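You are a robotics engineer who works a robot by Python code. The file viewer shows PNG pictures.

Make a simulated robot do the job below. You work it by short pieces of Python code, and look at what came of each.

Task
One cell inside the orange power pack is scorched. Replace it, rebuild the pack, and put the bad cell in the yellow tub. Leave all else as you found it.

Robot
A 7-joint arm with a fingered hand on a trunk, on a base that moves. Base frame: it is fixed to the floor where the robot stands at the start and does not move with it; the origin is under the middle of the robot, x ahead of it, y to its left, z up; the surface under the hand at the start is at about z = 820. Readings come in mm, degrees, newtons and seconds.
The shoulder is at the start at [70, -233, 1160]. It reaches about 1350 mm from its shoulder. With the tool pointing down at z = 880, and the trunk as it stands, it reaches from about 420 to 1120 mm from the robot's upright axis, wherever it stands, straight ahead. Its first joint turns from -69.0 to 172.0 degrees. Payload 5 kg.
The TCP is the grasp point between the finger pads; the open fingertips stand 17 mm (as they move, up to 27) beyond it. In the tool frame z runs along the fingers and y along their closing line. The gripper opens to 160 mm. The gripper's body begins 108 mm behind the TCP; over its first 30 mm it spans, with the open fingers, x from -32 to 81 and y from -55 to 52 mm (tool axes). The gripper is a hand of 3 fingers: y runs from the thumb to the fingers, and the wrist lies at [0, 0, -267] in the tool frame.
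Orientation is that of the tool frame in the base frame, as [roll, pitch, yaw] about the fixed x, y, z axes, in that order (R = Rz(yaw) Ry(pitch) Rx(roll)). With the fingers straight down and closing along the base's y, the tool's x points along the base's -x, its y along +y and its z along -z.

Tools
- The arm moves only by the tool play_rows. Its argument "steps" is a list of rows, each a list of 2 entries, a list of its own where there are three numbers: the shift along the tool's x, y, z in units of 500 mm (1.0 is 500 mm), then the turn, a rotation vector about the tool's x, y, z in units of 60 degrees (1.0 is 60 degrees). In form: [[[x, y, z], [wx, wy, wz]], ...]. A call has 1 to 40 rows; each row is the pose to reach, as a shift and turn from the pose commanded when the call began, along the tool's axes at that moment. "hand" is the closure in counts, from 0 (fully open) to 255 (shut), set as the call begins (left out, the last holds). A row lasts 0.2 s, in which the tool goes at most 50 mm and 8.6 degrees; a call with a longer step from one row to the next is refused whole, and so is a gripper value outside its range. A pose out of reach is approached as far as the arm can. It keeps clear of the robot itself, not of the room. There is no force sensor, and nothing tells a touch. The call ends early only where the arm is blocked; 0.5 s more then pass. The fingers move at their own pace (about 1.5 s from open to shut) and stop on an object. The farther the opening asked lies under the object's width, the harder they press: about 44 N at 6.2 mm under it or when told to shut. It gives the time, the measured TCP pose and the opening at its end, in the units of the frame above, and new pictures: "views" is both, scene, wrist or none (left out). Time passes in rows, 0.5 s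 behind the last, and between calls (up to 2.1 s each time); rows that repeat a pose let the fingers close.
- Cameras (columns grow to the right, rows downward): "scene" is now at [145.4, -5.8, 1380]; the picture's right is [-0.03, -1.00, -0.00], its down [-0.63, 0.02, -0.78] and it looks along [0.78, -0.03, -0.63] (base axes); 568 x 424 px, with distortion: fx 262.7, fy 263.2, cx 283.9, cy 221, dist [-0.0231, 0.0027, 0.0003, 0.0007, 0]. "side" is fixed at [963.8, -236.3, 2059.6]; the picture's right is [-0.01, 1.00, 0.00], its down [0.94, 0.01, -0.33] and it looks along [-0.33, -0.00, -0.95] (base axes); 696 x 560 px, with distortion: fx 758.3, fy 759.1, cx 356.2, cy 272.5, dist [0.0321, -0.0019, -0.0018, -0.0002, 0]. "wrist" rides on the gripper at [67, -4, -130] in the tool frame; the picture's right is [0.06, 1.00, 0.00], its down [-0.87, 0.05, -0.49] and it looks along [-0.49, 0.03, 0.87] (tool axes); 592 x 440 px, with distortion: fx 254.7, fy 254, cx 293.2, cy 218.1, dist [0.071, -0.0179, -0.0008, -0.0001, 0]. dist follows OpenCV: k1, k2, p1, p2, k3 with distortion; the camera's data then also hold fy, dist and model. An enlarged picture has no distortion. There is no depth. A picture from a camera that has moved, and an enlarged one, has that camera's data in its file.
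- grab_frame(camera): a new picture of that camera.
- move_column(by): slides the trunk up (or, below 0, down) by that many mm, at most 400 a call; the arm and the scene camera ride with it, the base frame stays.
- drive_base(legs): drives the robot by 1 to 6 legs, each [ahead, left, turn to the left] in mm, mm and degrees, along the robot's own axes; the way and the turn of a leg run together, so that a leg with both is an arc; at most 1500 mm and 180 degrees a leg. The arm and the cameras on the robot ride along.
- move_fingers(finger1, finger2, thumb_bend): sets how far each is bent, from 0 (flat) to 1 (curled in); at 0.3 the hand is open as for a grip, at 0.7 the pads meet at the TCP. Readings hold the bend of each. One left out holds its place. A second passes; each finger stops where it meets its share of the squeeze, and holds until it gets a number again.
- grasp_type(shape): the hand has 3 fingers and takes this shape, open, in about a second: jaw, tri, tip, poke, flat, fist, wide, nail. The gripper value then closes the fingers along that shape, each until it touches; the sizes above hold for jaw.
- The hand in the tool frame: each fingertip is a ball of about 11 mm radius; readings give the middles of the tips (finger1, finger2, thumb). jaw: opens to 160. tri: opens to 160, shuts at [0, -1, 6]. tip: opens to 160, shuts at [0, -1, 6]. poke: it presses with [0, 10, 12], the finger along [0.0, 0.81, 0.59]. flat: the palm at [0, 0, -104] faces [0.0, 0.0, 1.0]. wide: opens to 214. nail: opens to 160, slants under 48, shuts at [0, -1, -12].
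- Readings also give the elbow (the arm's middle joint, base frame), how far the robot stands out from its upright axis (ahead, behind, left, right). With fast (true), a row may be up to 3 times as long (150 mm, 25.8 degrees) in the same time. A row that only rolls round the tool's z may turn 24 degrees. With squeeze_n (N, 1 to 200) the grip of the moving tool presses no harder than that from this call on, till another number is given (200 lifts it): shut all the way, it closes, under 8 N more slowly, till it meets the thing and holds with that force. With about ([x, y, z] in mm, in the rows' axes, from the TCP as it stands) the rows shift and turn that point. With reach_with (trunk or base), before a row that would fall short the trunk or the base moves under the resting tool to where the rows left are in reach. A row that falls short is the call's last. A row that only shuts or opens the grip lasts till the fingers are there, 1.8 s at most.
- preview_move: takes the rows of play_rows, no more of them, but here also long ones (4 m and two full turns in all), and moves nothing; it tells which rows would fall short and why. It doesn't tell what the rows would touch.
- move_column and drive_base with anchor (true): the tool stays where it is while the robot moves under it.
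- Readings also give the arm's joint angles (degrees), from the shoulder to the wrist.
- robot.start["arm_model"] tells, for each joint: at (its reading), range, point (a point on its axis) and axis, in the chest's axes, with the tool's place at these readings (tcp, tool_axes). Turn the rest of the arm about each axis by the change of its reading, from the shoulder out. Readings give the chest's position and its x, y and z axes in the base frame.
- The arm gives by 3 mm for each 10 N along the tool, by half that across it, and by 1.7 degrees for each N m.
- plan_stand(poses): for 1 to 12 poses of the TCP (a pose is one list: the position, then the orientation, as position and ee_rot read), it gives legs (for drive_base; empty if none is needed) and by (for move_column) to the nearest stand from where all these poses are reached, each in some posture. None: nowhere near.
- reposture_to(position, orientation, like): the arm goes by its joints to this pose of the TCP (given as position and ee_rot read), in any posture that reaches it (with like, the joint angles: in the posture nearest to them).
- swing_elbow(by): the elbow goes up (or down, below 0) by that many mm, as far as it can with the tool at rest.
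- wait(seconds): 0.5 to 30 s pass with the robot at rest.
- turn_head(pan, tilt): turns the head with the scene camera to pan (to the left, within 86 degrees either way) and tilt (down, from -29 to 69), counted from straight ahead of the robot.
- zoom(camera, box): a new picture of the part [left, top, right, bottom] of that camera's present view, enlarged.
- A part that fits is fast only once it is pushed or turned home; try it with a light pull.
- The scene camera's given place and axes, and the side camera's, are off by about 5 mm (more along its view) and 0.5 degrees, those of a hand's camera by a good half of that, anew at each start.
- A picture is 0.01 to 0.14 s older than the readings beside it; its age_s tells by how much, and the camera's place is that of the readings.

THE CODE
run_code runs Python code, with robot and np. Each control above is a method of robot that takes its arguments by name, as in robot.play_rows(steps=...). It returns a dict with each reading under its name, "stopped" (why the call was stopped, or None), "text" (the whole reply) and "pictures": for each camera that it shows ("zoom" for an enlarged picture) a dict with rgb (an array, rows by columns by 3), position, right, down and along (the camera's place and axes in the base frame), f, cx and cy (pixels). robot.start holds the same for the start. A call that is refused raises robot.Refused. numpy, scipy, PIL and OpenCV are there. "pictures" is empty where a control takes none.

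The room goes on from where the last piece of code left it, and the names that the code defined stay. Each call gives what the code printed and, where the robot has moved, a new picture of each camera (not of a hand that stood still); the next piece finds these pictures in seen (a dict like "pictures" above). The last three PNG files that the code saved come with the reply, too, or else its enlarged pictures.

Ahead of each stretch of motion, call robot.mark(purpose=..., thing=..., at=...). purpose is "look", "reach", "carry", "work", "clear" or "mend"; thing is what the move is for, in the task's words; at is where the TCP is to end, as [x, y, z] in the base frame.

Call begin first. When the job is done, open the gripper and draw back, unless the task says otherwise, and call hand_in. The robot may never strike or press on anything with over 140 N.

Request:
begin()

```text
The code runs in /workdir/runs/start0.
t: 0.0
position: [757.7, 55.2, 1061.8]
ee_rot: [-180.0, -0.2, 180.0]
finger_gap: 159.7
shape: jaw
bend: [0.3, 0.3, 0.3]
fingertips: [[15.5, 89.9, 7.1], [-15.0, 90.1, 6.8], [0.5, -92.2, 4.9]]
joint angles: [120.8, 13.3, -103.4, 91.3, -83.7, 29.5, 76.1]
elbow: [553.8, -329.4, 1436.4]
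trunk travel left (down, up): [-550.0, 390.0]
robot x, y, heading: [0.2, -0.8, -0.0]
stands out: [817.0, 280.0, 280.0, 412.0]
chest position: [5.6, -1.5, 1158.9]
chest axes: [[1.0, 0.0, -0.0049], [0.0, 1.0, 0.002], [0.0049, -0.002, 1.0]]
head pan, tilt: [-1.9, 38.6]
at 0 s; pictures: scene, wrist, side
```

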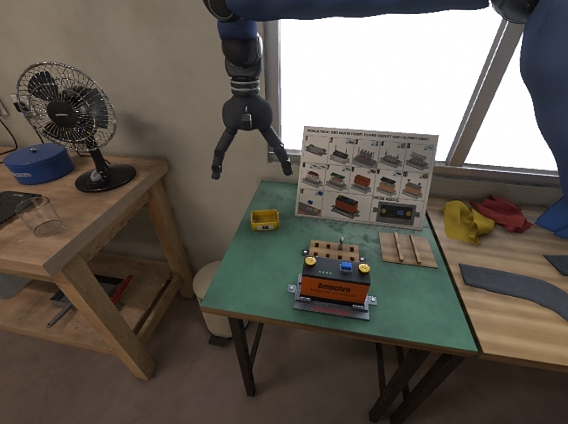

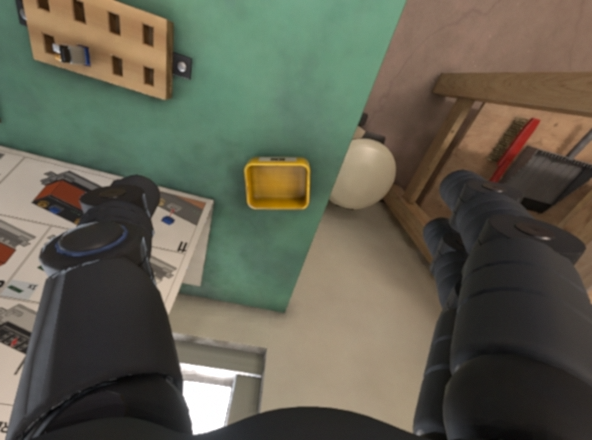

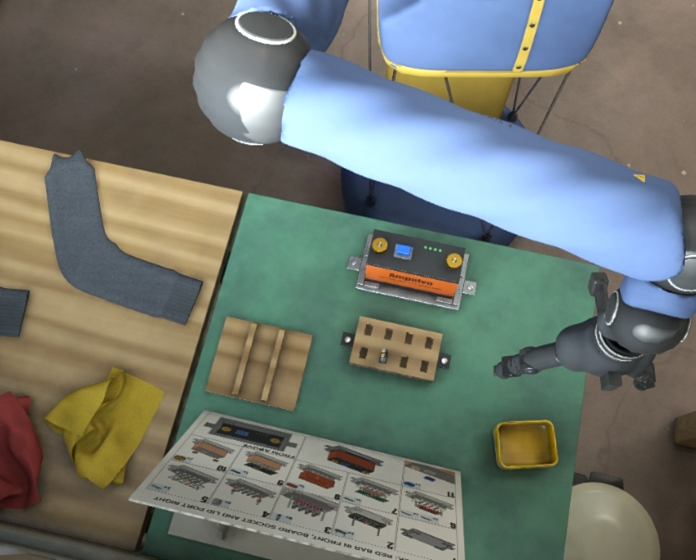

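```python
from PIL import Image
import cv2
def save(p,name,scale=1):
    im=Image.fromarray(p['rgb'])
    if scale!=1: im=im.resize((int(im.width*scale),int(im.height*scale)),Image.LANCZOS)
    im.save(name)
r=robot.zoom(camera='scene',box=[290,120,445,235]); save(r['pictures']['zoom'],'a.png')
print(r['text']); print({k:v for k,v in r['pictures']['zoom'].items() if k!='rgb'}, r['pictures']['zoom']['rgb'].shape)
r=robot.zoom(camera='scene',box=[280,225,390,325]); save(r['pictures']['zoom'],'b.png')
r=robot.zoom(camera='side',box=[330,215,490,395]); save(r['pictures']['zoom'],'c.png')
print(robot.start.keys()); print(robot.start['arm_model'])
```

```text
3.63 times; it has an f, cx and cy of its own
{'position': array([ 145.4,   -5.8, 1380. ]), 'right': array([-0.0338, -0.9994, -0.0019]), 'down': array([-0.6268,  0.0226, -0.7788]), 'along': array([ 0.7784, -0.0251, -0.6273]), 'f': 952.3, 'cx': -22.3, 'cy': 369.8, 'age_s': 0.1} (421, 568, 3)
dict_keys(['stopped', 'text', 't', 'position', 'ee_rot', 'finger_gap', 'shape', 'bend', 'fingertips', 'joint angles', 'elbow', 'trunk travel left (down, up)', 'robot x, y, heading', 'stands out', 'chest position', 'chest axes', 'head pan, tilt', 'pictures', 'arm_model'])
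{'at': [120.8, 13.29, -103.39, 91.28, -83.72, 29.53, 76.09], 'range': [[-66.0, 170.0], [-23.0, 147.0], [-147.0, 147.0], [2.0, 144.0], [-84.0, 84.0], [-115.0, 115.0], [-172.0, 172.0]], 'point': [[64.4, -142.9, 1.1], [64.4, -230.9, 1.3], [204.8, -269.4, 86.1], [544.2, -323.7, 280.5], [699.8, 72.1, 258.6], [745.6, 60.6, 177.1], [746.1, 60.4, 122.1]], 'axis': [[0.0, -1.0, 0.002], [0.5162, -0.0017, -0.8564], [0.8335, -0.2288, 0.5029], [-0.4566, 0.2272, 0.8602], [0.8403, -0.2075, 0.5009], [0.2406, 0.9706, -0.0014], [0.0086, -0.0036, -1.0]], 'slides': [False, False, False, False, False, False, False], 'tcp': [747.9, 59.7, -89.6], 'tool_axes': [[-1.0, 0.0002, -0.0086], [0.0002, 1.0, -0.0036], [0.0086, -0.0036, -1.0]]}
at 0 s; pictures: a.png, b.png, c.png
```

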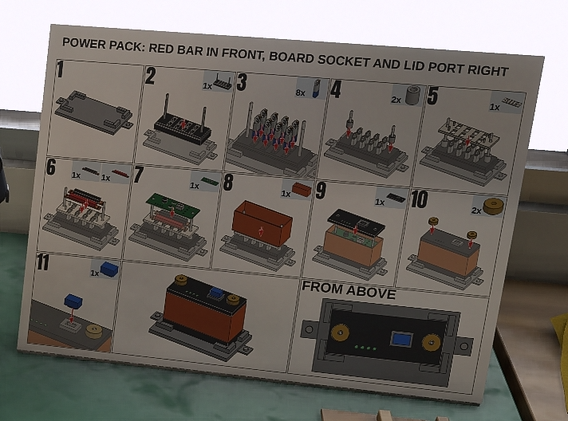

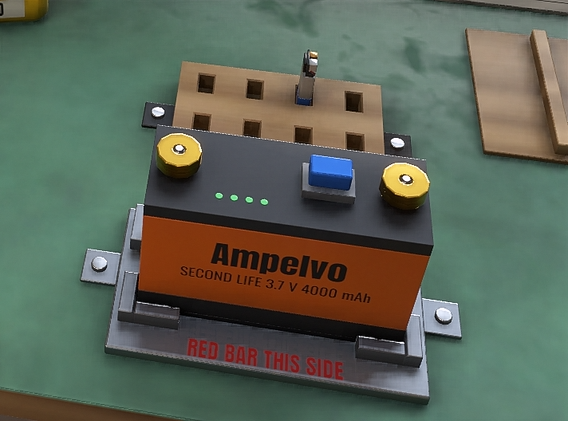

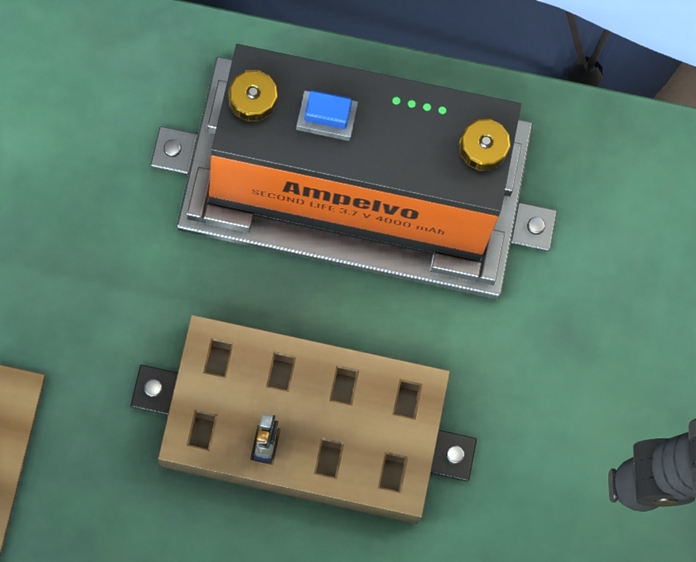

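```python
def Z(cam,box,name,scale=1.6):
    r=robot.zoom(camera=cam,box=box); p=r['pictures']['zoom']; save(p,name,scale); return p
Z('scene',[300,132,362,178],'a.png',2)
Z('scene',[345,135,407,181],'b.png',2)
Z('scene',[380,138,442,184],'c.png',2)
```

```text
at 0 s; pictures: a.png, b.png, c.png
```

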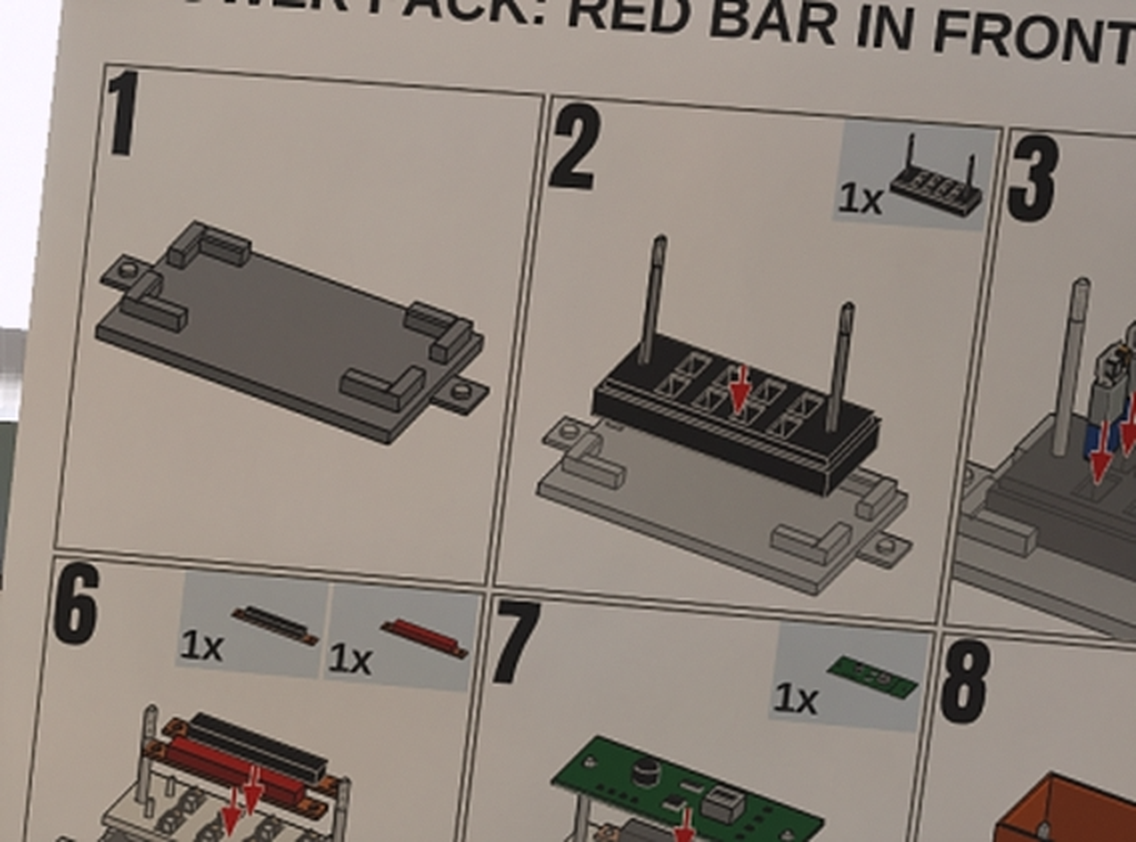

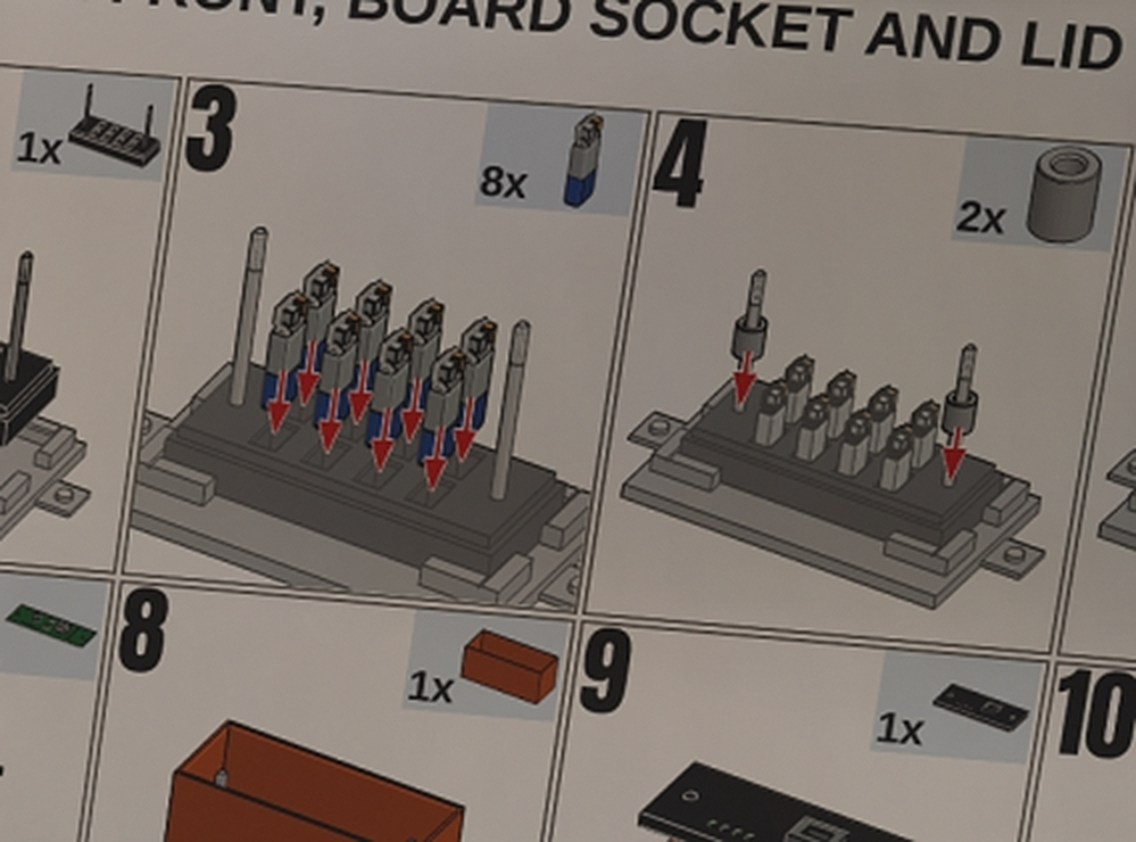

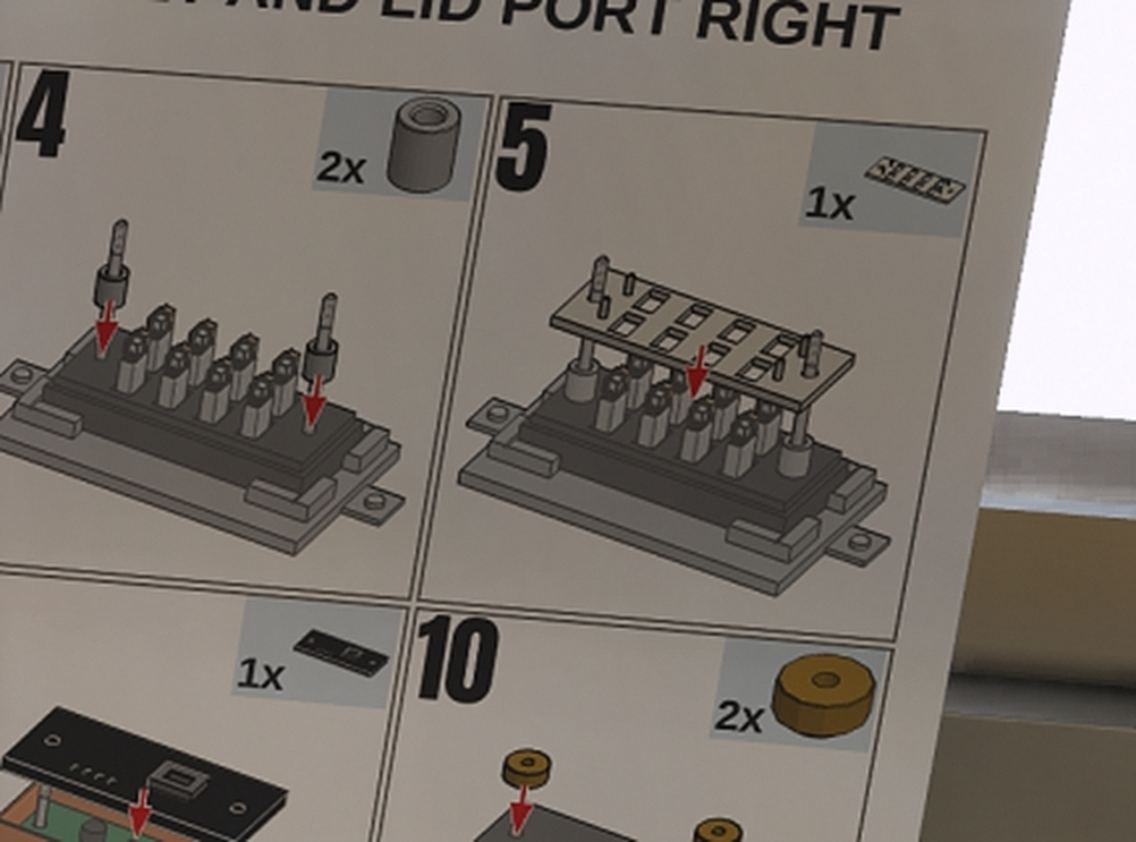

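```python
Z('scene',[296,160,358,206],'a.png',2)
Z('scene',[345,165,407,211],'b.png',2)
Z('scene',[372,170,444,230],'c.png',2)
```

```text
at 0 s; pictures: a.png, b.png, c.png
```

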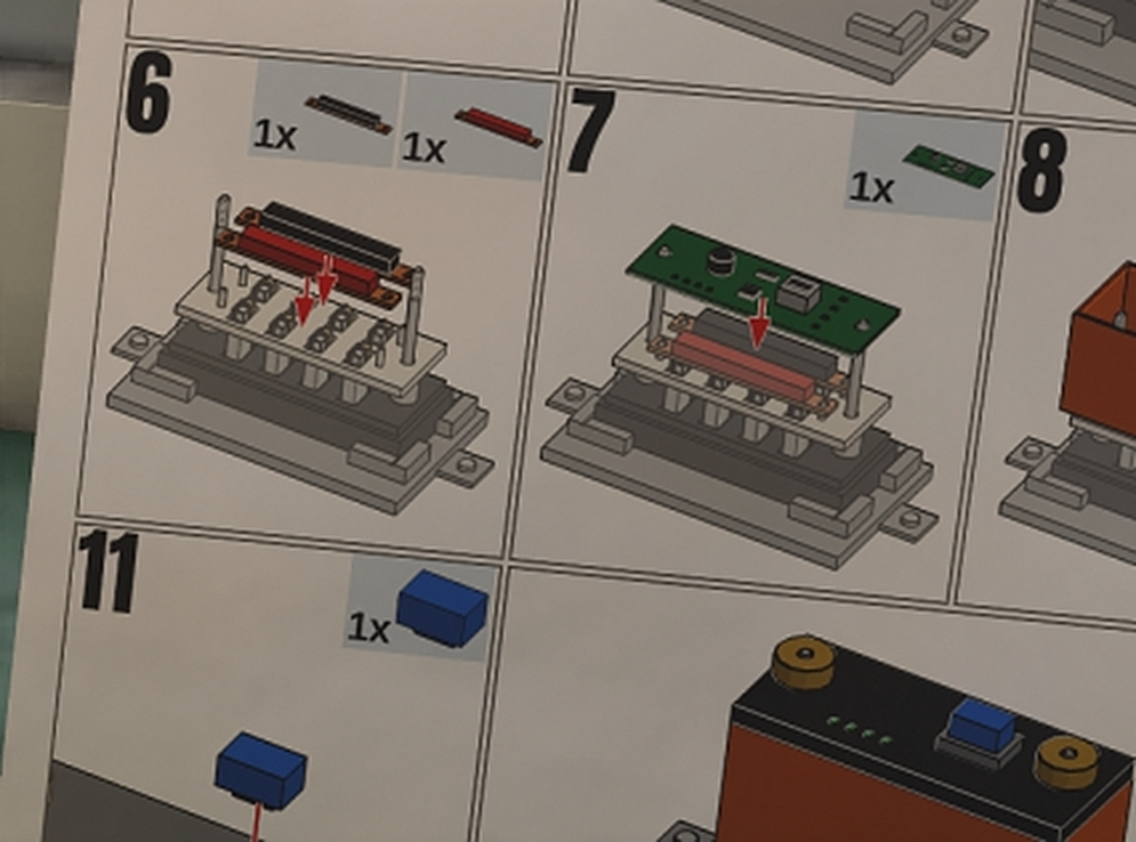

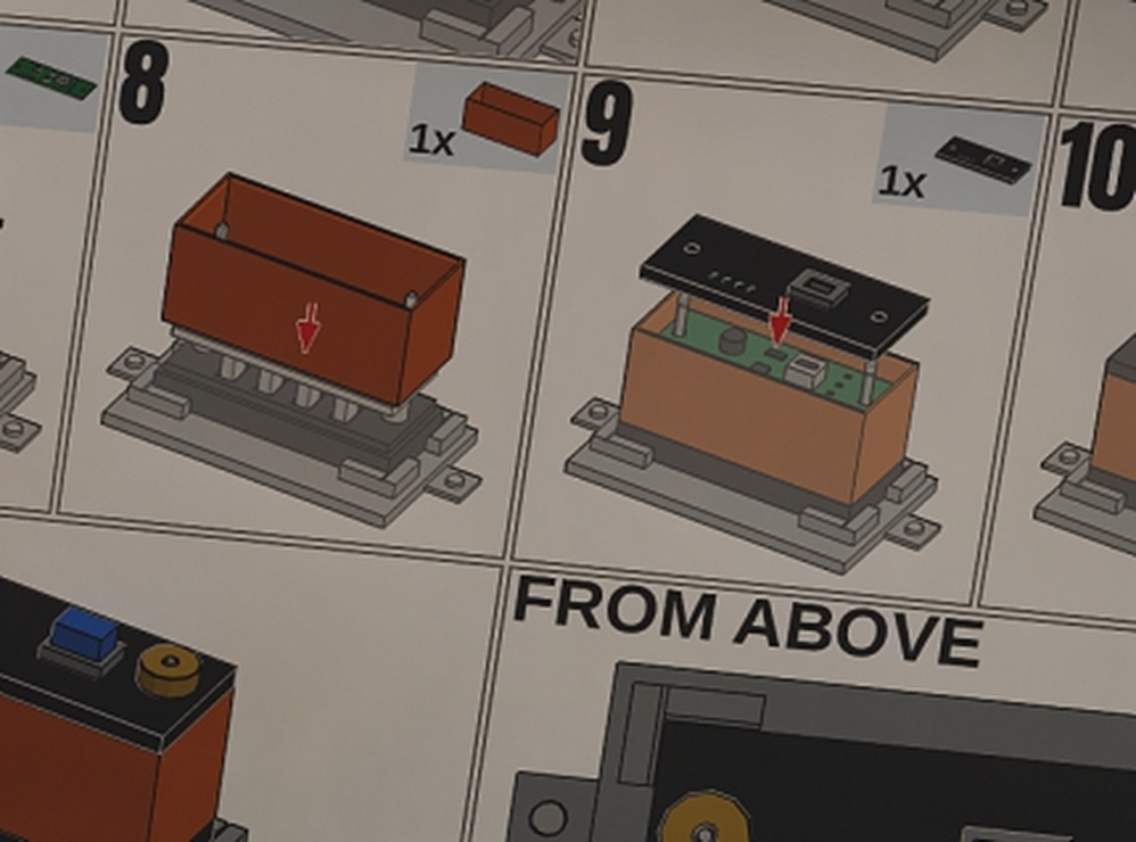

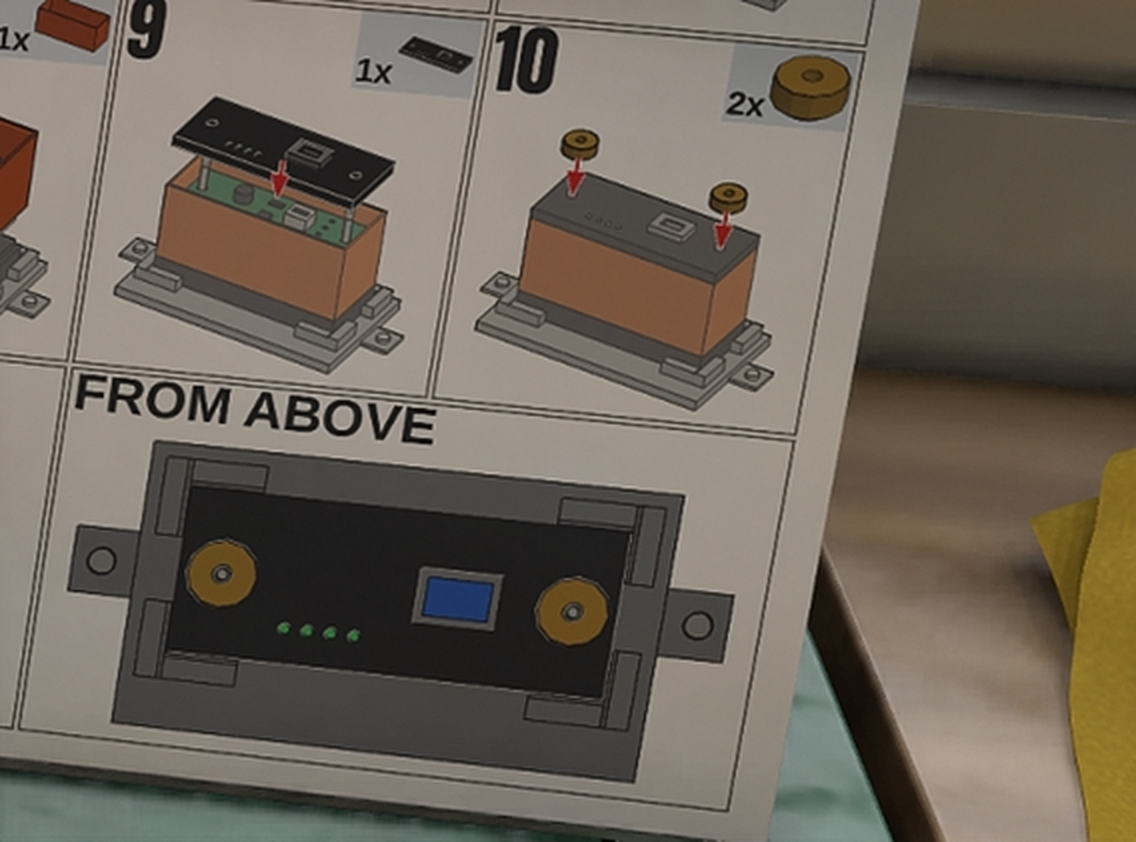

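```python
pS=Z('side',[345,218,481,322],'a.png',2)
pC=Z('scene',[284,245,384,325],'b.png',2)
pS2=Z('side',[195,300,460,420],'c.png',2)
for p in (pS,pC,pS2): print({k:v for k,v in p.items() if k!='rgb'},p['rgb'].shape)
print({k:v for k,v in robot.start['pictures']['wrist'].items() if k!='rgb'})
```

```text
{'position': array([ 963.8, -236.3, 2059.6]), 'right': array([-0.0118,  0.9999,  0.    ]), 'down': array([ 0.945 ,  0.0111, -0.3268]), 'along': array([-0.3268, -0.0038, -0.9451]), 'f': 3884.9, 'cx': 57.1, 'cy': 293.4, 'age_s': 0.091} (562, 696, 3)
{'position': array([ 145.4,   -5.8, 1380. ]), 'right': array([-0.0338, -0.9994, -0.0019]), 'down': array([-0.6268,  0.0226, -0.7788]), 'along': array([ 0.7784, -0.0251, -0.6273]), 'f': 1374.8, 'cx': 20.2, 'cy': -125.4, 'age_s': 0.1} (421, 568, 3)
{'position': array([ 963.8, -236.3, 2059.6]), 'right': array([-0.0118,  0.9999,  0.    ]), 'down': array([ 0.945 ,  0.0111, -0.3268]), 'along': array([-0.3268, -0.0038, -0.9451]), 'f': 1993.9, 'cx': 423.2, 'cy': 51.0, 'age_s': 0.091} (562, 696, 3)
{'position': array([ 691.9,   51. , 1191.5]), 'right': array([-0.0625,  0.9981,  0.0019]), 'down': array([0.8695, 0.0535, 0.491 ]), 'along': array([ 0.49  ,  0.0323, -0.8711]), 'f': 254.7, 'cx': 293.2, 'cy': 218.1, 'fy': 254.0, 'dist': array([ 0.071 , -0.0179, -0.0008, -0.0001,  0.    ]), 'model': 'radial', 'age_s': 0.081}
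at 0 s; pictures: a.png, b.png, c.png
```

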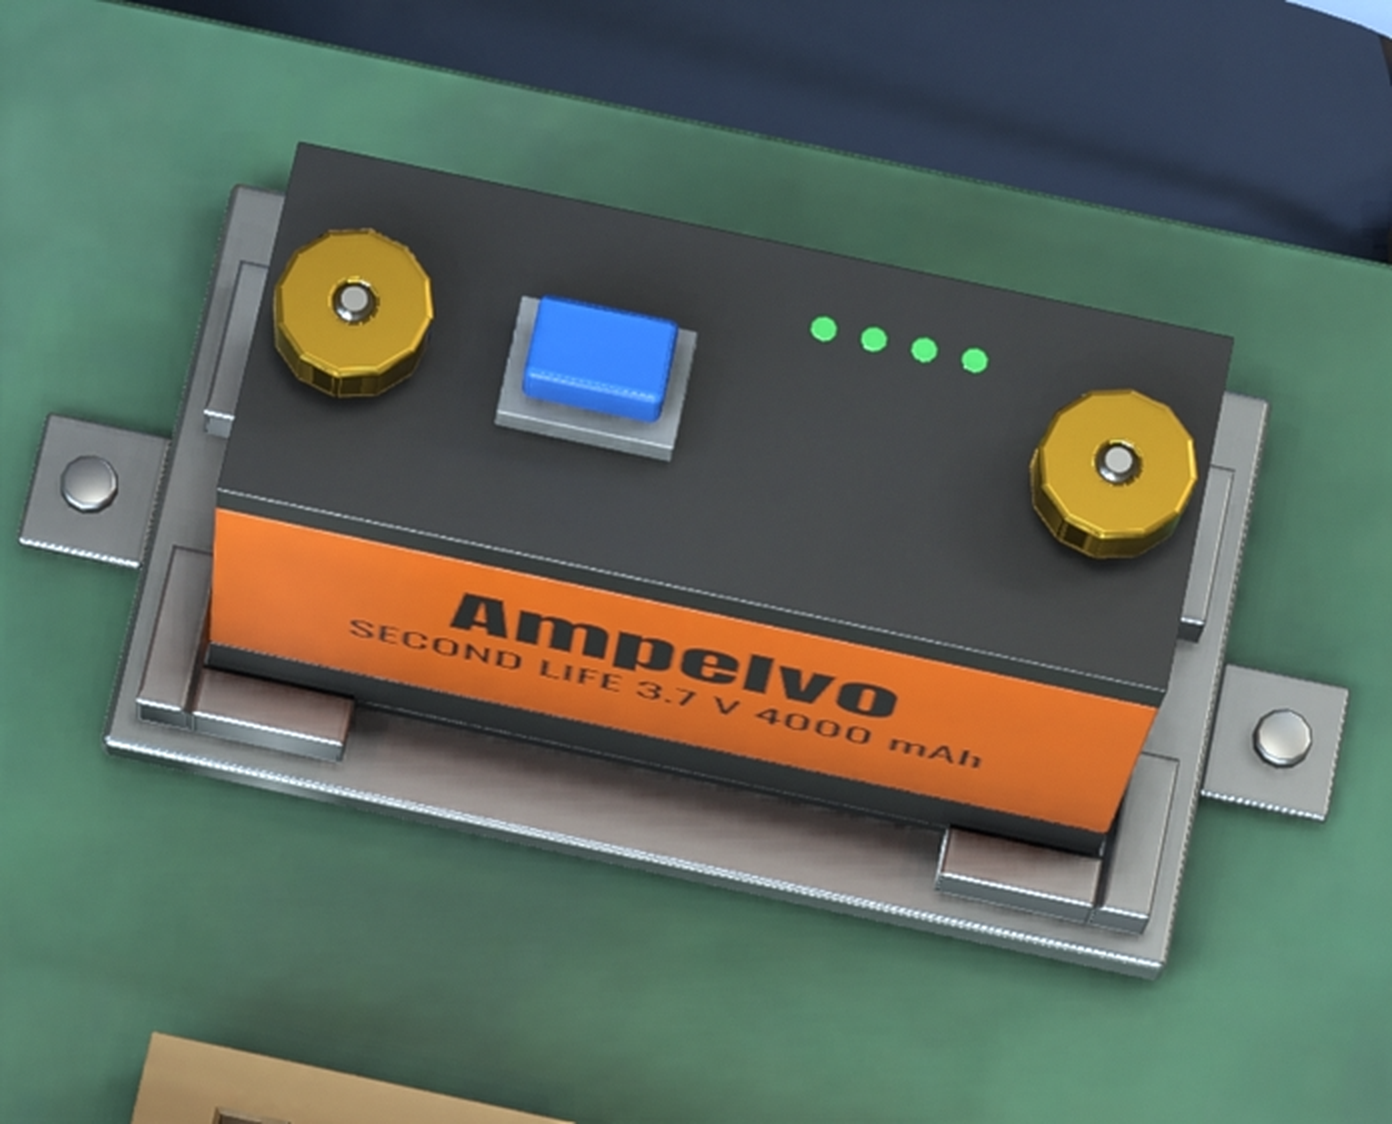

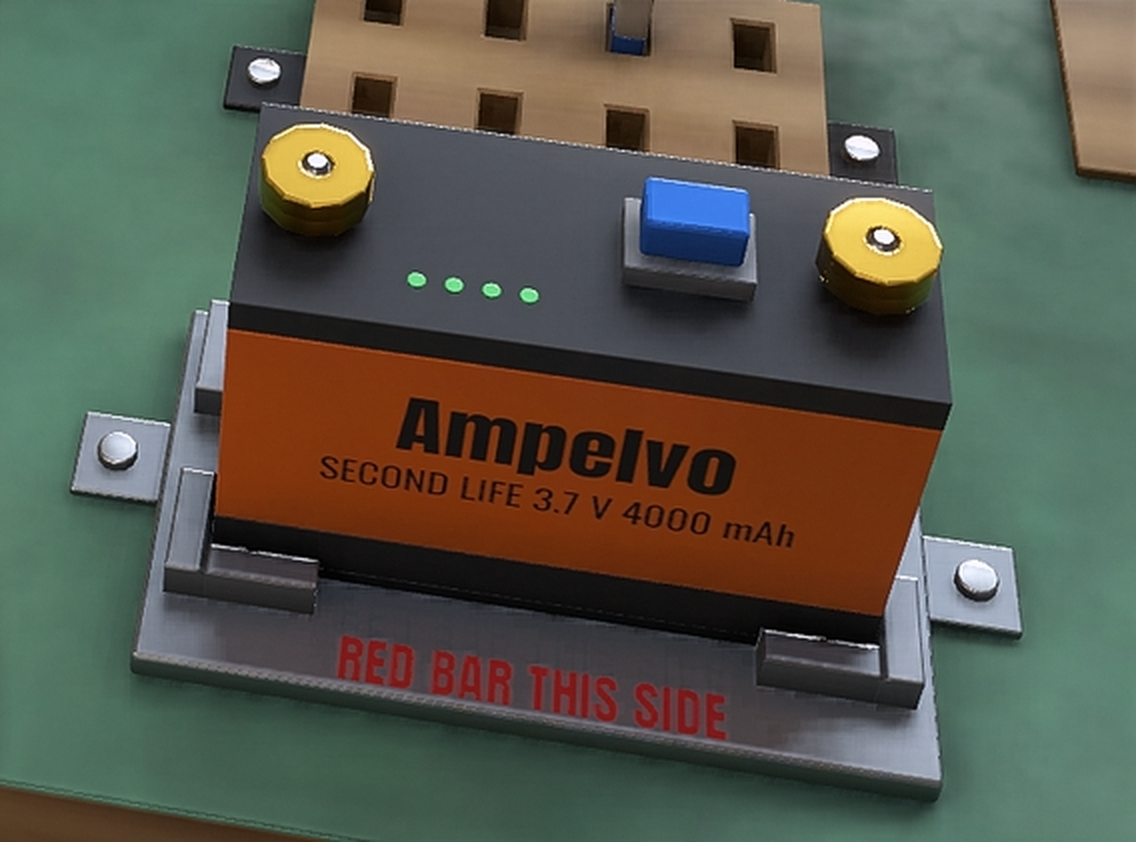

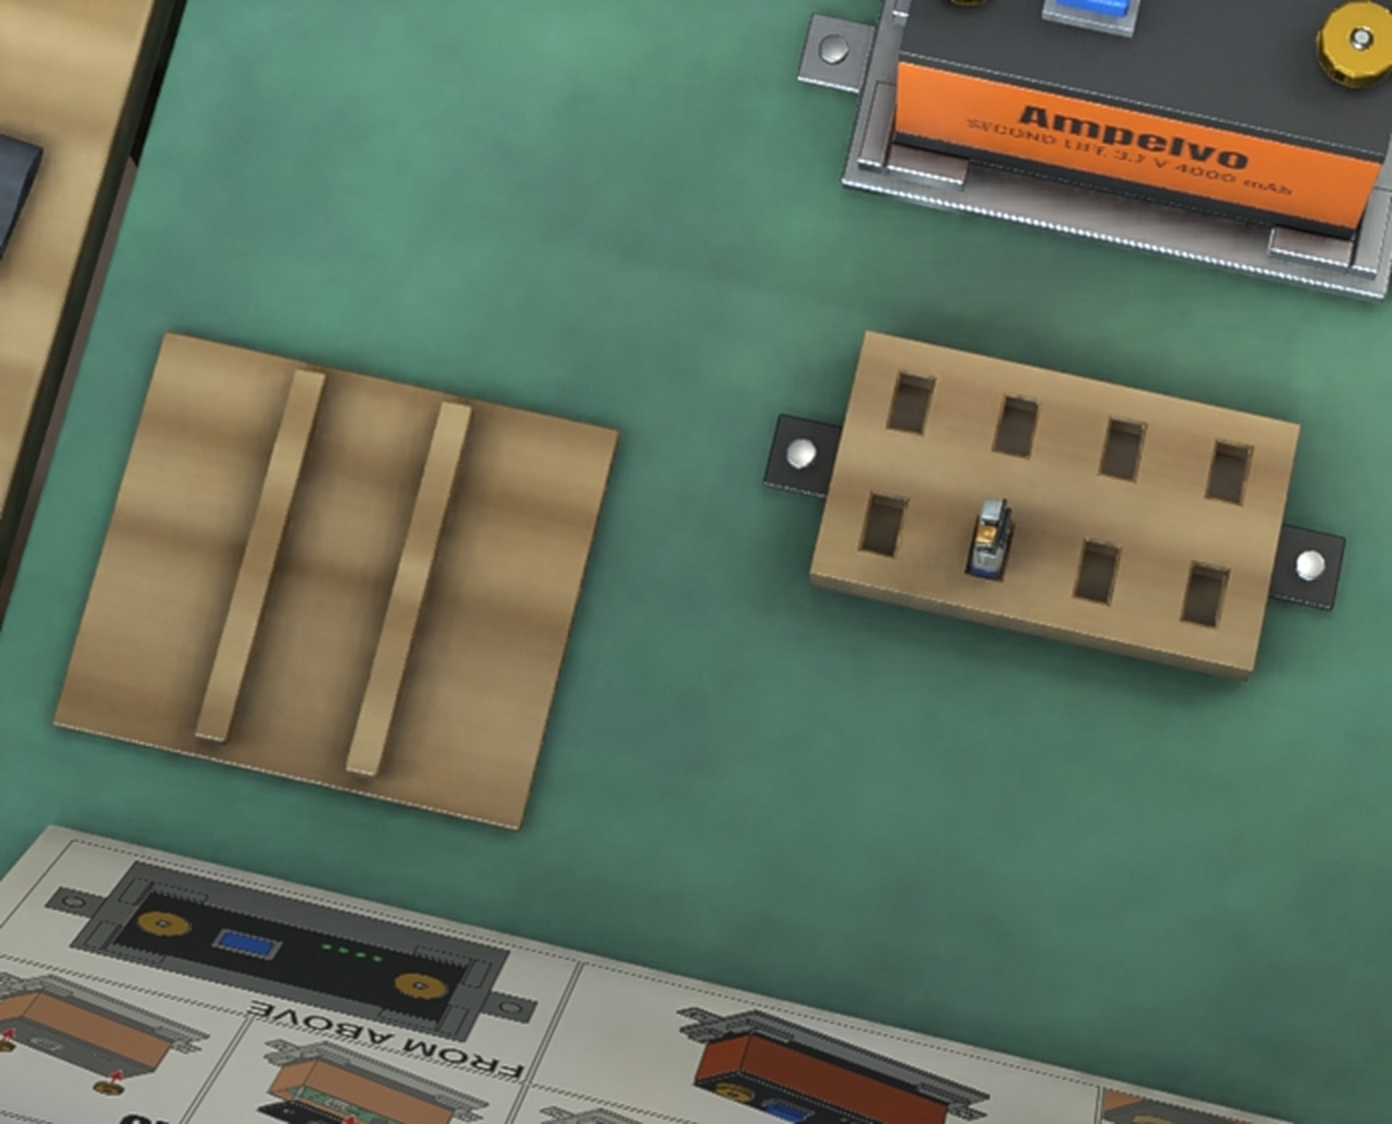

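```python
from scipy.spatial.transform import Rotation as Rot
from scipy.optimize import least_squares
np.set_printoptions(precision=2,suppress=True,linewidth=150)
def ray(p,uv,s=1):
    u=(uv[0]+0.5)/s-0.5; v=(uv[1]+0.5)/s-0.5
    if 'dist' in p and p['dist'] is not None:
        K=np.array([[p['f'],0,p['cx']],[0,p.get('fy',p['f']),p['cy']],[0,0,1]])
        x,y=cv2.undistortPoints(np.array([[[u,v]]],float),K,np.array(p['dist']))[0,0]
    else:
        x=(u-p['cx'])/p['f']; y=(v-p['cy'])/p['f']
    d=np.array(p['along'])+x*np.array(p['right'])+y*np.array(p['down'])
    return np.array(p['position'],float),d/np.linalg.norm(d)
def proj(p,X,s=1):
    X=np.atleast_2d(np.array(X,float))-np.array(p['position'])
    c=np.stack([X@p['right'],X@p['down'],X@p['along']],1)
    if 'dist' in p and p['dist'] is not None:
        K=np.array([[p['f'],0,p['cx']],[0,p.get('fy',p['f']),p['cy']],[0,0,1]])
        uv=cv2.projectPoints(c,np.zeros(3),np.zeros(3),K,np.array(p['dist']))[0][:,0]
    else:
        uv=c[:,:2]/c[:,2:]*p['f']+[p['cx'],p['cy']]
    return (uv+0.5)*s-0.5
def onz(p,uv,z,s=1):
    o,d=ray(p,uv,s); return o+d*(z-o[2])/d[2]
def tri(*rays):
    A=np.zeros((3,3));b=np.zeros(3)
    for o,d in rays:
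        M=np.eye(3)-np.outer(d,d);A+=M;b+=M@o
    X=np.linalg.solve(A,b)
    return X,[round(float(np.linalg.norm(np.cross(X-o,d))),2) for o,d in rays]
pairs={'studR':((354,299),(884,237)),'studL':((1119,459),(317,160)),
'lid_nearR':((300,142),(951,404)),'lid_nearL':((1234,338),(230,303)),'lid_farR':((217,490),(932,190)),'lid_farL':((1165,690),(263,104)),
'boltR':((90,481),(977,577)),'boltL':((1283,736),(117,449)),
'led1':((974,360),(416,279)),'led4':((824,329),(529,296)),
'plug_nR':((542,296),(749,234)),'plug_nL':((679,321),(643,222)),'plug_fR':((529,371),(748,187)),'plug_fL':((665,397),(647,177)),
'plate_nR':((234,184),(941,783)),'plate_nL':((1271,400),(132,654))}
P={}
for k,(a,b) in pairs.items():
    P[k],e=tri(ray(pS,a,2),ray(pC,b,2)); print(k,P[k],e)
for k,(a,b) in {'rackboltR':((801,453),(861,147)),'rackboltL':((1310,564),(264,70)),'rack_fR':((811,575),(820,5)),'tray_nL':((619,431),(1076,168))}.items():
    P[k],e=tri(ray(pS2,a,2),ray(pC,b,2)); print(k,P[k],e)
```

```text
studR [ 527.85 -200.67  933.01] [3.79, 3.79]
studL [552.75 -82.6  934.35] [3.78, 3.78]
lid_nearR [ 495.55 -208.78  917.93] [3.9, 3.9]
lid_nearL [526.57 -61.9  918.93] [3.73, 3.73]
lid_farR [ 554.18 -221.61  917.76] [3.76, 3.76]
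lid_farL [584.87 -74.61 918.66] [3.7, 3.7]
boltR [ 518.55 -241.88  821.95] [4.12, 4.12]
boltL [561.05 -41.51 823.47] [4.13, 4.13]
led1 [ 531.23 -102.69  919.47] [3.99, 3.99]
led4 [ 526.2  -126.23  918.92] [3.86, 3.86]
plug_nR [ 527.75 -171.47  935.23] [3.86, 3.86]
plug_nL [ 531.66 -149.98  935.36] [4.13, 4.13]
plug_fR [ 540.36 -173.84  935.91] [3.59, 3.59]
plug_fL [ 544.19 -152.83  935.65] [3.59, 3.59]
plate_nR [ 465.16 -217.62  824.28] [4.42, 4.42]
plate_nL [502.23 -41.7  826.38] [4.2, 4.2]
rackboltR [ 655.53 -250.86  821.67] [3.9, 3.9]
rackboltL [689.27 -89.71 823.06] [3.73, 3.73]
rack_fR [ 697.69 -247.41  835.04] [3.37, 3.37]
tray_nL [ 648.52 -309.13  818.62] [4.12, 4.12]
at 0 s; pictures: none, as the robot has not moved
```

```python
hC=Z('scene',[190,80,310,190],'a.png',2)
hS=Z('side',[480,260,680,410],'b.png',1.6)
hW=Z('wrist',[0,0,200,148],'c.png',2)
W0=robot.start['pictures']['wrist']
print({k:(v if k!='pictures' else '') for k,v in robot.start.items() if k not in('text','arm_model')})
```

```text
{'stopped': None, 't': 0.0, 'position': [757.7, 55.2, 1061.8], 'ee_rot': [-180.0, -0.2, 180.0], 'finger_gap': 159.7, 'shape': 'jaw', 'bend': [0.3, 0.3, 0.3], 'fingertips': [[15.5, 89.9, 7.1], [-15.0, 90.1, 6.8], [0.5, -92.2, 4.9]], 'joint angles': [120.8, 13.3, -103.4, 91.3, -83.7, 29.5, 76.1], 'elbow': [553.8, -329.4, 1436.4], 'trunk travel left (down, up)': [-550.0, 390.0], 'robot x, y, heading': [0.2, -0.8, -0.0], 'stands out': [817.0, 280.0, 280.0, 412.0], 'chest position': [5.6, -1.5, 1158.9], 'chest axes': [[1.0, 0.0, -0.0049], [0.0, 1.0, 0.002], [0.0049, -0.002, 1.0]], 'head pan, tilt': [-1.9, 38.6], 'pictures': ''}
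at 0 s; pictures: a.png, b.png, c.png
```

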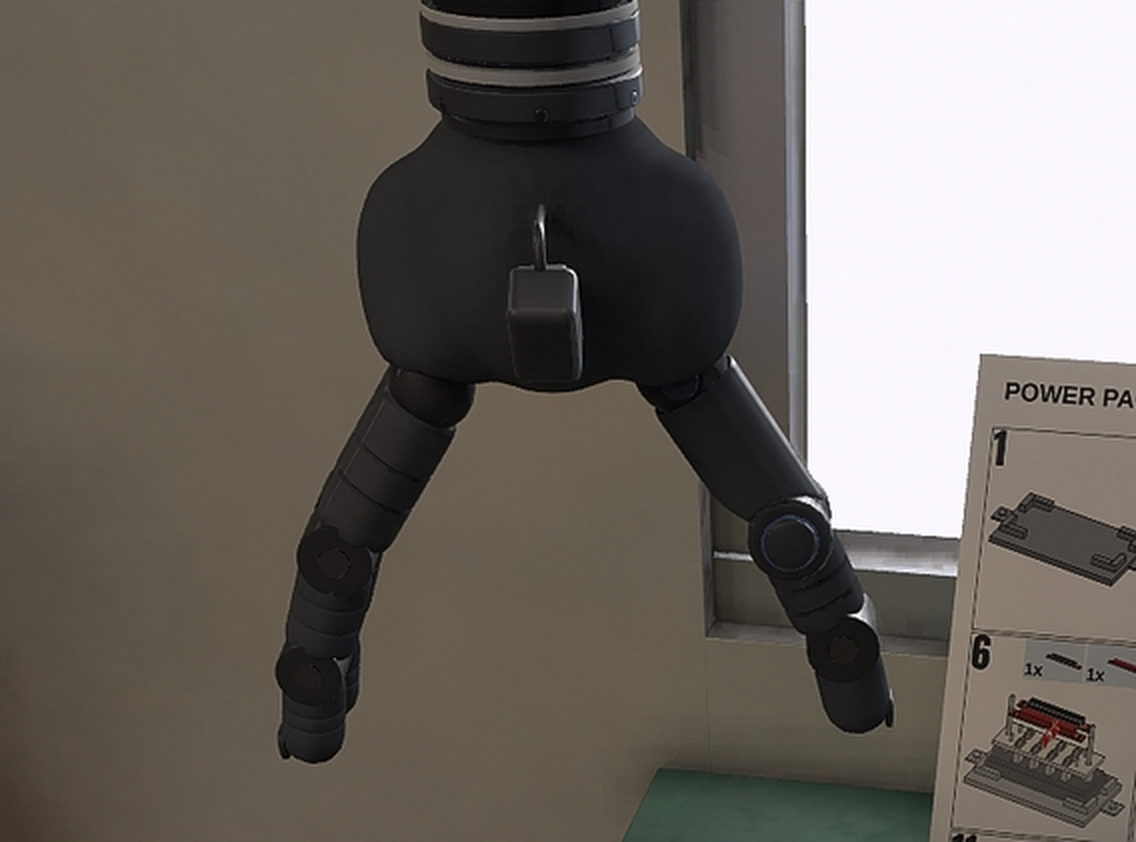

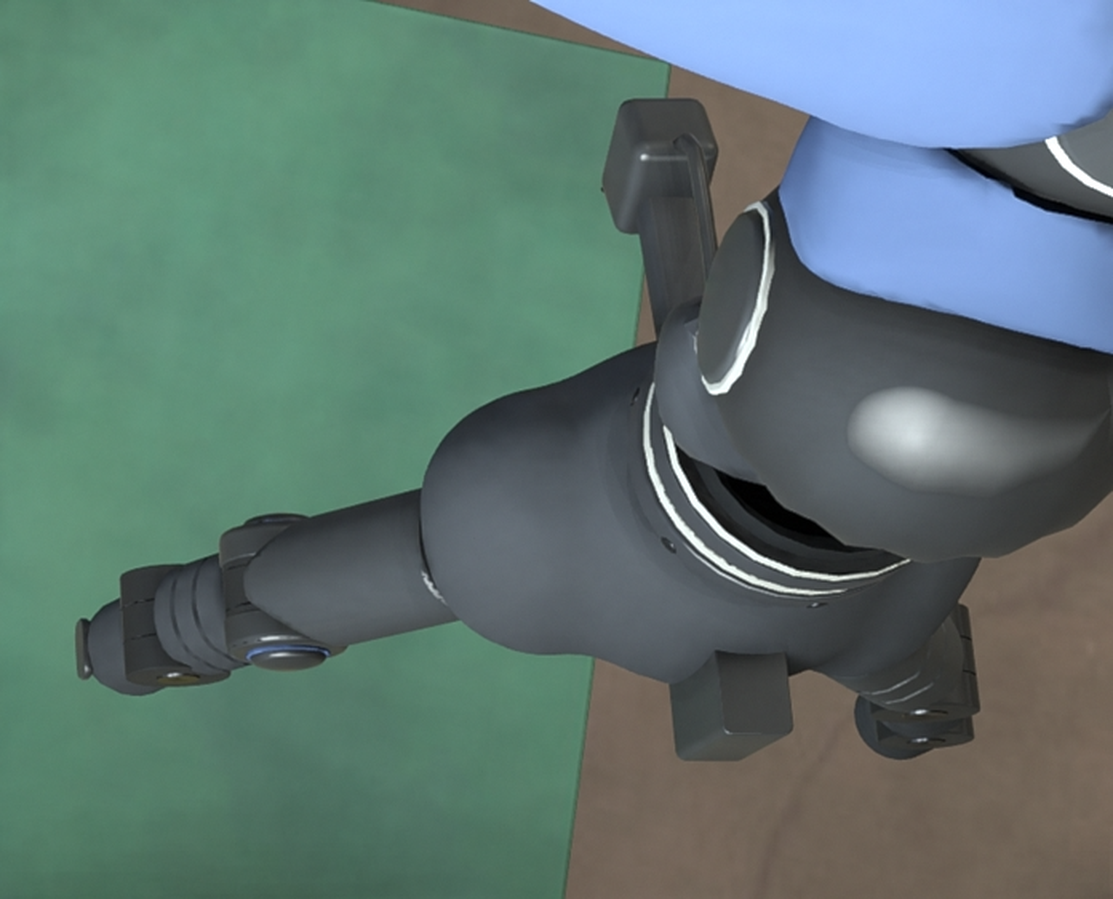

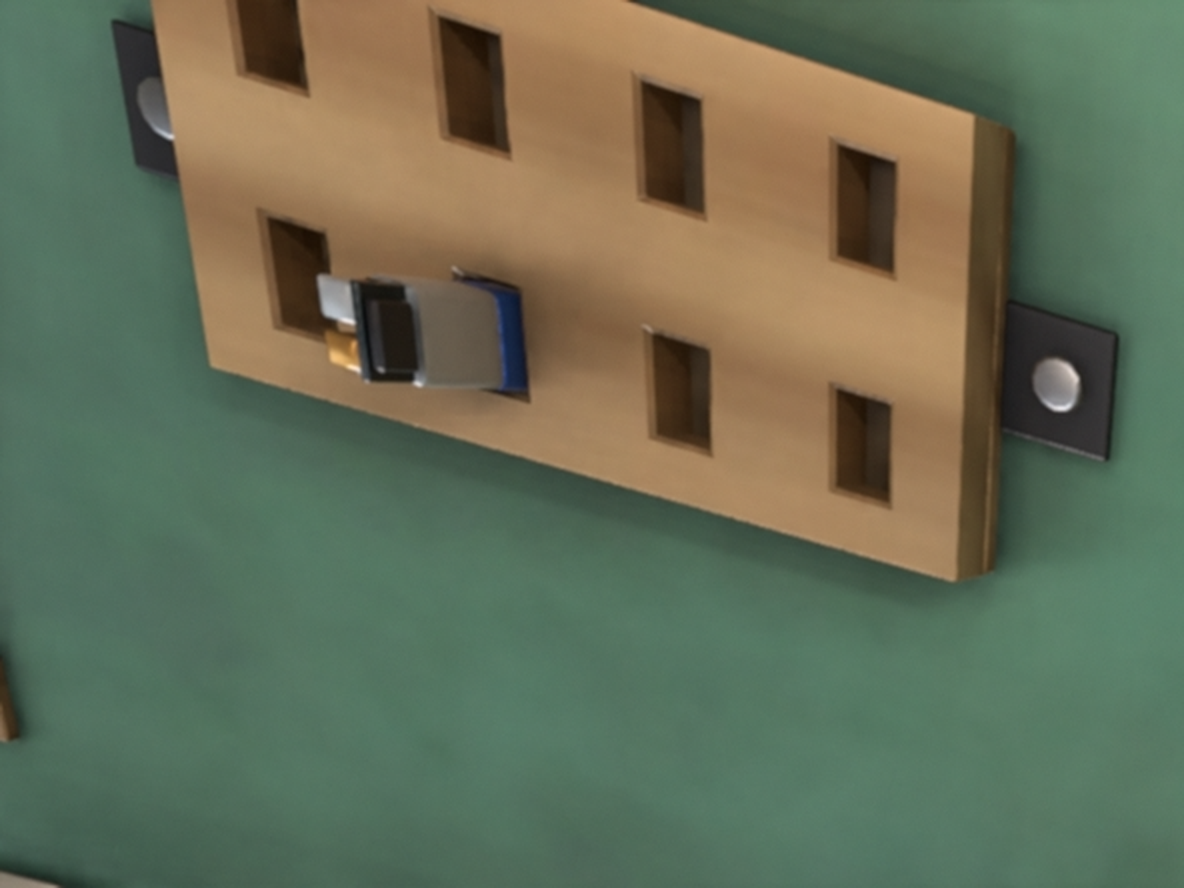

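```python
AM=robot.start['arm_model']
def fk(q,st=None):
    st=st or robot.start
    T=np.eye(4); pts=[]
    for i in range(7):
        a=np.array(AM['axis'][i]);a=a/np.linalg.norm(a);p=np.array(AM['point'][i])
        pts.append(T[:3,:3]@p+T[:3,3])
        R=Rot.from_rotvec(a*np.radians(q[i]-AM['at'][i])).as_matrix()
        M=np.eye(4);M[:3,:3]=R;M[:3,3]=p-R@p;T=T@M
    C=np.array(st['chest axes']).T; c=np.array(st['chest position'])
    pos=C@(T[:3,:3]@np.array(AM['tcp'])+T[:3,3])+c
    R=C@T[:3,:3]@np.array(AM['tool_axes']).T
    return pos,R,[C@p+c for p in pts]
print(fk(AM['at']))
def Rdown(psi):
    # psi: turn about base z from the start orientation (tool x -> -X, y -> +Y)
    return Rot.from_euler('z',psi,degrees=True).as_matrix()@np.diag([-1.,1,-1])
lo=np.array(AM['range'])[:,0];hi=np.array(AM['range'])[:,1]
def ik(pos,R,q0,w=0.02):
    q0=np.array(q0,float)
    def f(q):
        p,Rr,_=fk(q); return np.r_[p-pos,Rot.from_matrix(Rr.T@R).as_rotvec()*300,(q-q0)*w]
    s=least_squares(f,np.clip(q0,lo+.01,hi-.01),bounds=(lo,hi)); return s.x,np.linalg.norm(s.fun[:6])
for psi in (-101.9,-11.9,78.1):
    for pos in ([540,-142,930],[540,-142,860],[700,-385,840],[680,-170,870]):
        q,e=ik(np.array(pos),Rdown(psi),np.array(AM['at'])-[0,0,0,0,0,0,psi]); print(psi,pos,q,round(e,1),fk(q)[2][3])
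p0=np.array(robot.start['position']);R0=Rot.from_euler('xyz',robot.start['ee_rot'],degrees=True).as_matrix()
def row(pos,R,p0,R0):
    return [list(map(float,R0.T@(np.array(pos)-p0)/500)),list(map(float,np.degrees(Rot.from_matrix(R0.T@R).as_rotvec())/60))]
for psi in (-101.9,78.1):
    r=robot.preview_move(steps=[row([536,-162,1000],Rdown(psi),p0,R0),row([536,-162,860],Rdown(psi),p0,R0),row([700,-385,1000],Rdown(psi),p0,R0),row([700,-385,840],Rdown(psi),p0,R0)]); print(r['text'])
```

```text
(array([ 753.06,   58.38, 1065.75]), array([[-1.,  0.,  0.],
       [ 0.,  1., -0.],
       [-0., -0., -1.]]), [array([  70.01, -144.4 , 1159.4 ]), array([  70.01, -232.4 , 1159.42]), array([ 210.82, -271.07, 1243.46]), array([ 551.17, -325.76, 1436.09]), array([ 706.67,   70.08, 1414.22]), array([ 752.07,   58.75, 1332.47]), array([ 752.3 ,   58.66, 1277.46])])
-101.9 [540, -142, 930] [109.6   45.32 -97.29 126.54 -84.    21.47 172.  ] 86.0 [ 468.71 -605.35 1296.28]
-101.9 [540, -142, 860] [ 98.23  46.95 -93.16 127.44 -84.    12.18 172.  ] 83.9 [ 477.01 -617.   1216.17]
-101.9 [700, -385, 840] [ 114.22   55.02 -118.87  110.37  -77.17    9.76  154.88] 0.0 [ 395.75 -673.6  1285.97]
-101.9 [680, -170, 870] [ 103.97   40.3  -100.33  113.39  -84.     10.78  172.  ] 18.7 [ 510.6  -567.28 1262.03]
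-11.9 [540, -142, 930] [ 117.59   39.55 -104.52  134.49  -77.59   17.4   106.04] 0.0 [ 478.77 -561.84 1362.32]
-11.9 [540, -142, 860] [ 112.09   38.75 -108.35  134.6   -75.05    9.26  106.21] 0.0 [ 501.04 -555.98 1321.58]
-11.9 [700, -385, 840] [ 114.22   55.02 -118.88  110.35  -77.17    9.77   64.87] 0.0 [ 395.76 -673.59 1285.97]
-11.9 [680, -170, 870] [ 112.21   38.01 -111.4   115.93  -75.82   12.4    88.11] 0.0 [ 504.89 -550.53 1322.08]
78.1 [540, -142, 930] [ 117.58   39.54 -104.51  134.48  -77.59   17.4    16.04] 0.0 [ 478.83 -561.76 1362.33]
78.1 [540, -142, 860] [ 112.09   38.74 -108.34  134.59  -75.05    9.26   16.21] 0.0 [ 501.09 -555.91 1321.58]
78.1 [700, -385, 840] [ 114.21   55.01 -118.87  110.35  -77.17    9.77  -25.13] 0.0 [ 395.83 -673.53 1285.99]
78.1 [680, -170, 870] [ 112.2    38.   -111.4   115.92  -75.82   12.4    -1.89] 0.0 [ 504.94 -550.45 1322.09]
would fall short: row 1, 2, 3 (row 1: joint 5, 7 at its end (1 is at the shoulder); short by 60.0 mm and 19.0 degrees; another posture of the arm reaches the last pose; with reach_with the robot looks for a place from which the rows are in reach)
fingertips at the last pose, as now bent (base frame): [[791.0, -388.0, 835.0], [785.0, -417.0, 835.0], [610.0, -365.0, 836.0]]
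every row is in reach
fingertips at the last pose, as now bent (base frame): [[609.0, -380.0, 834.0], [615.0, -351.0, 834.0], [790.0, -403.0, 837.0]]
at 0 s; pictures: scene, wrist, side
```

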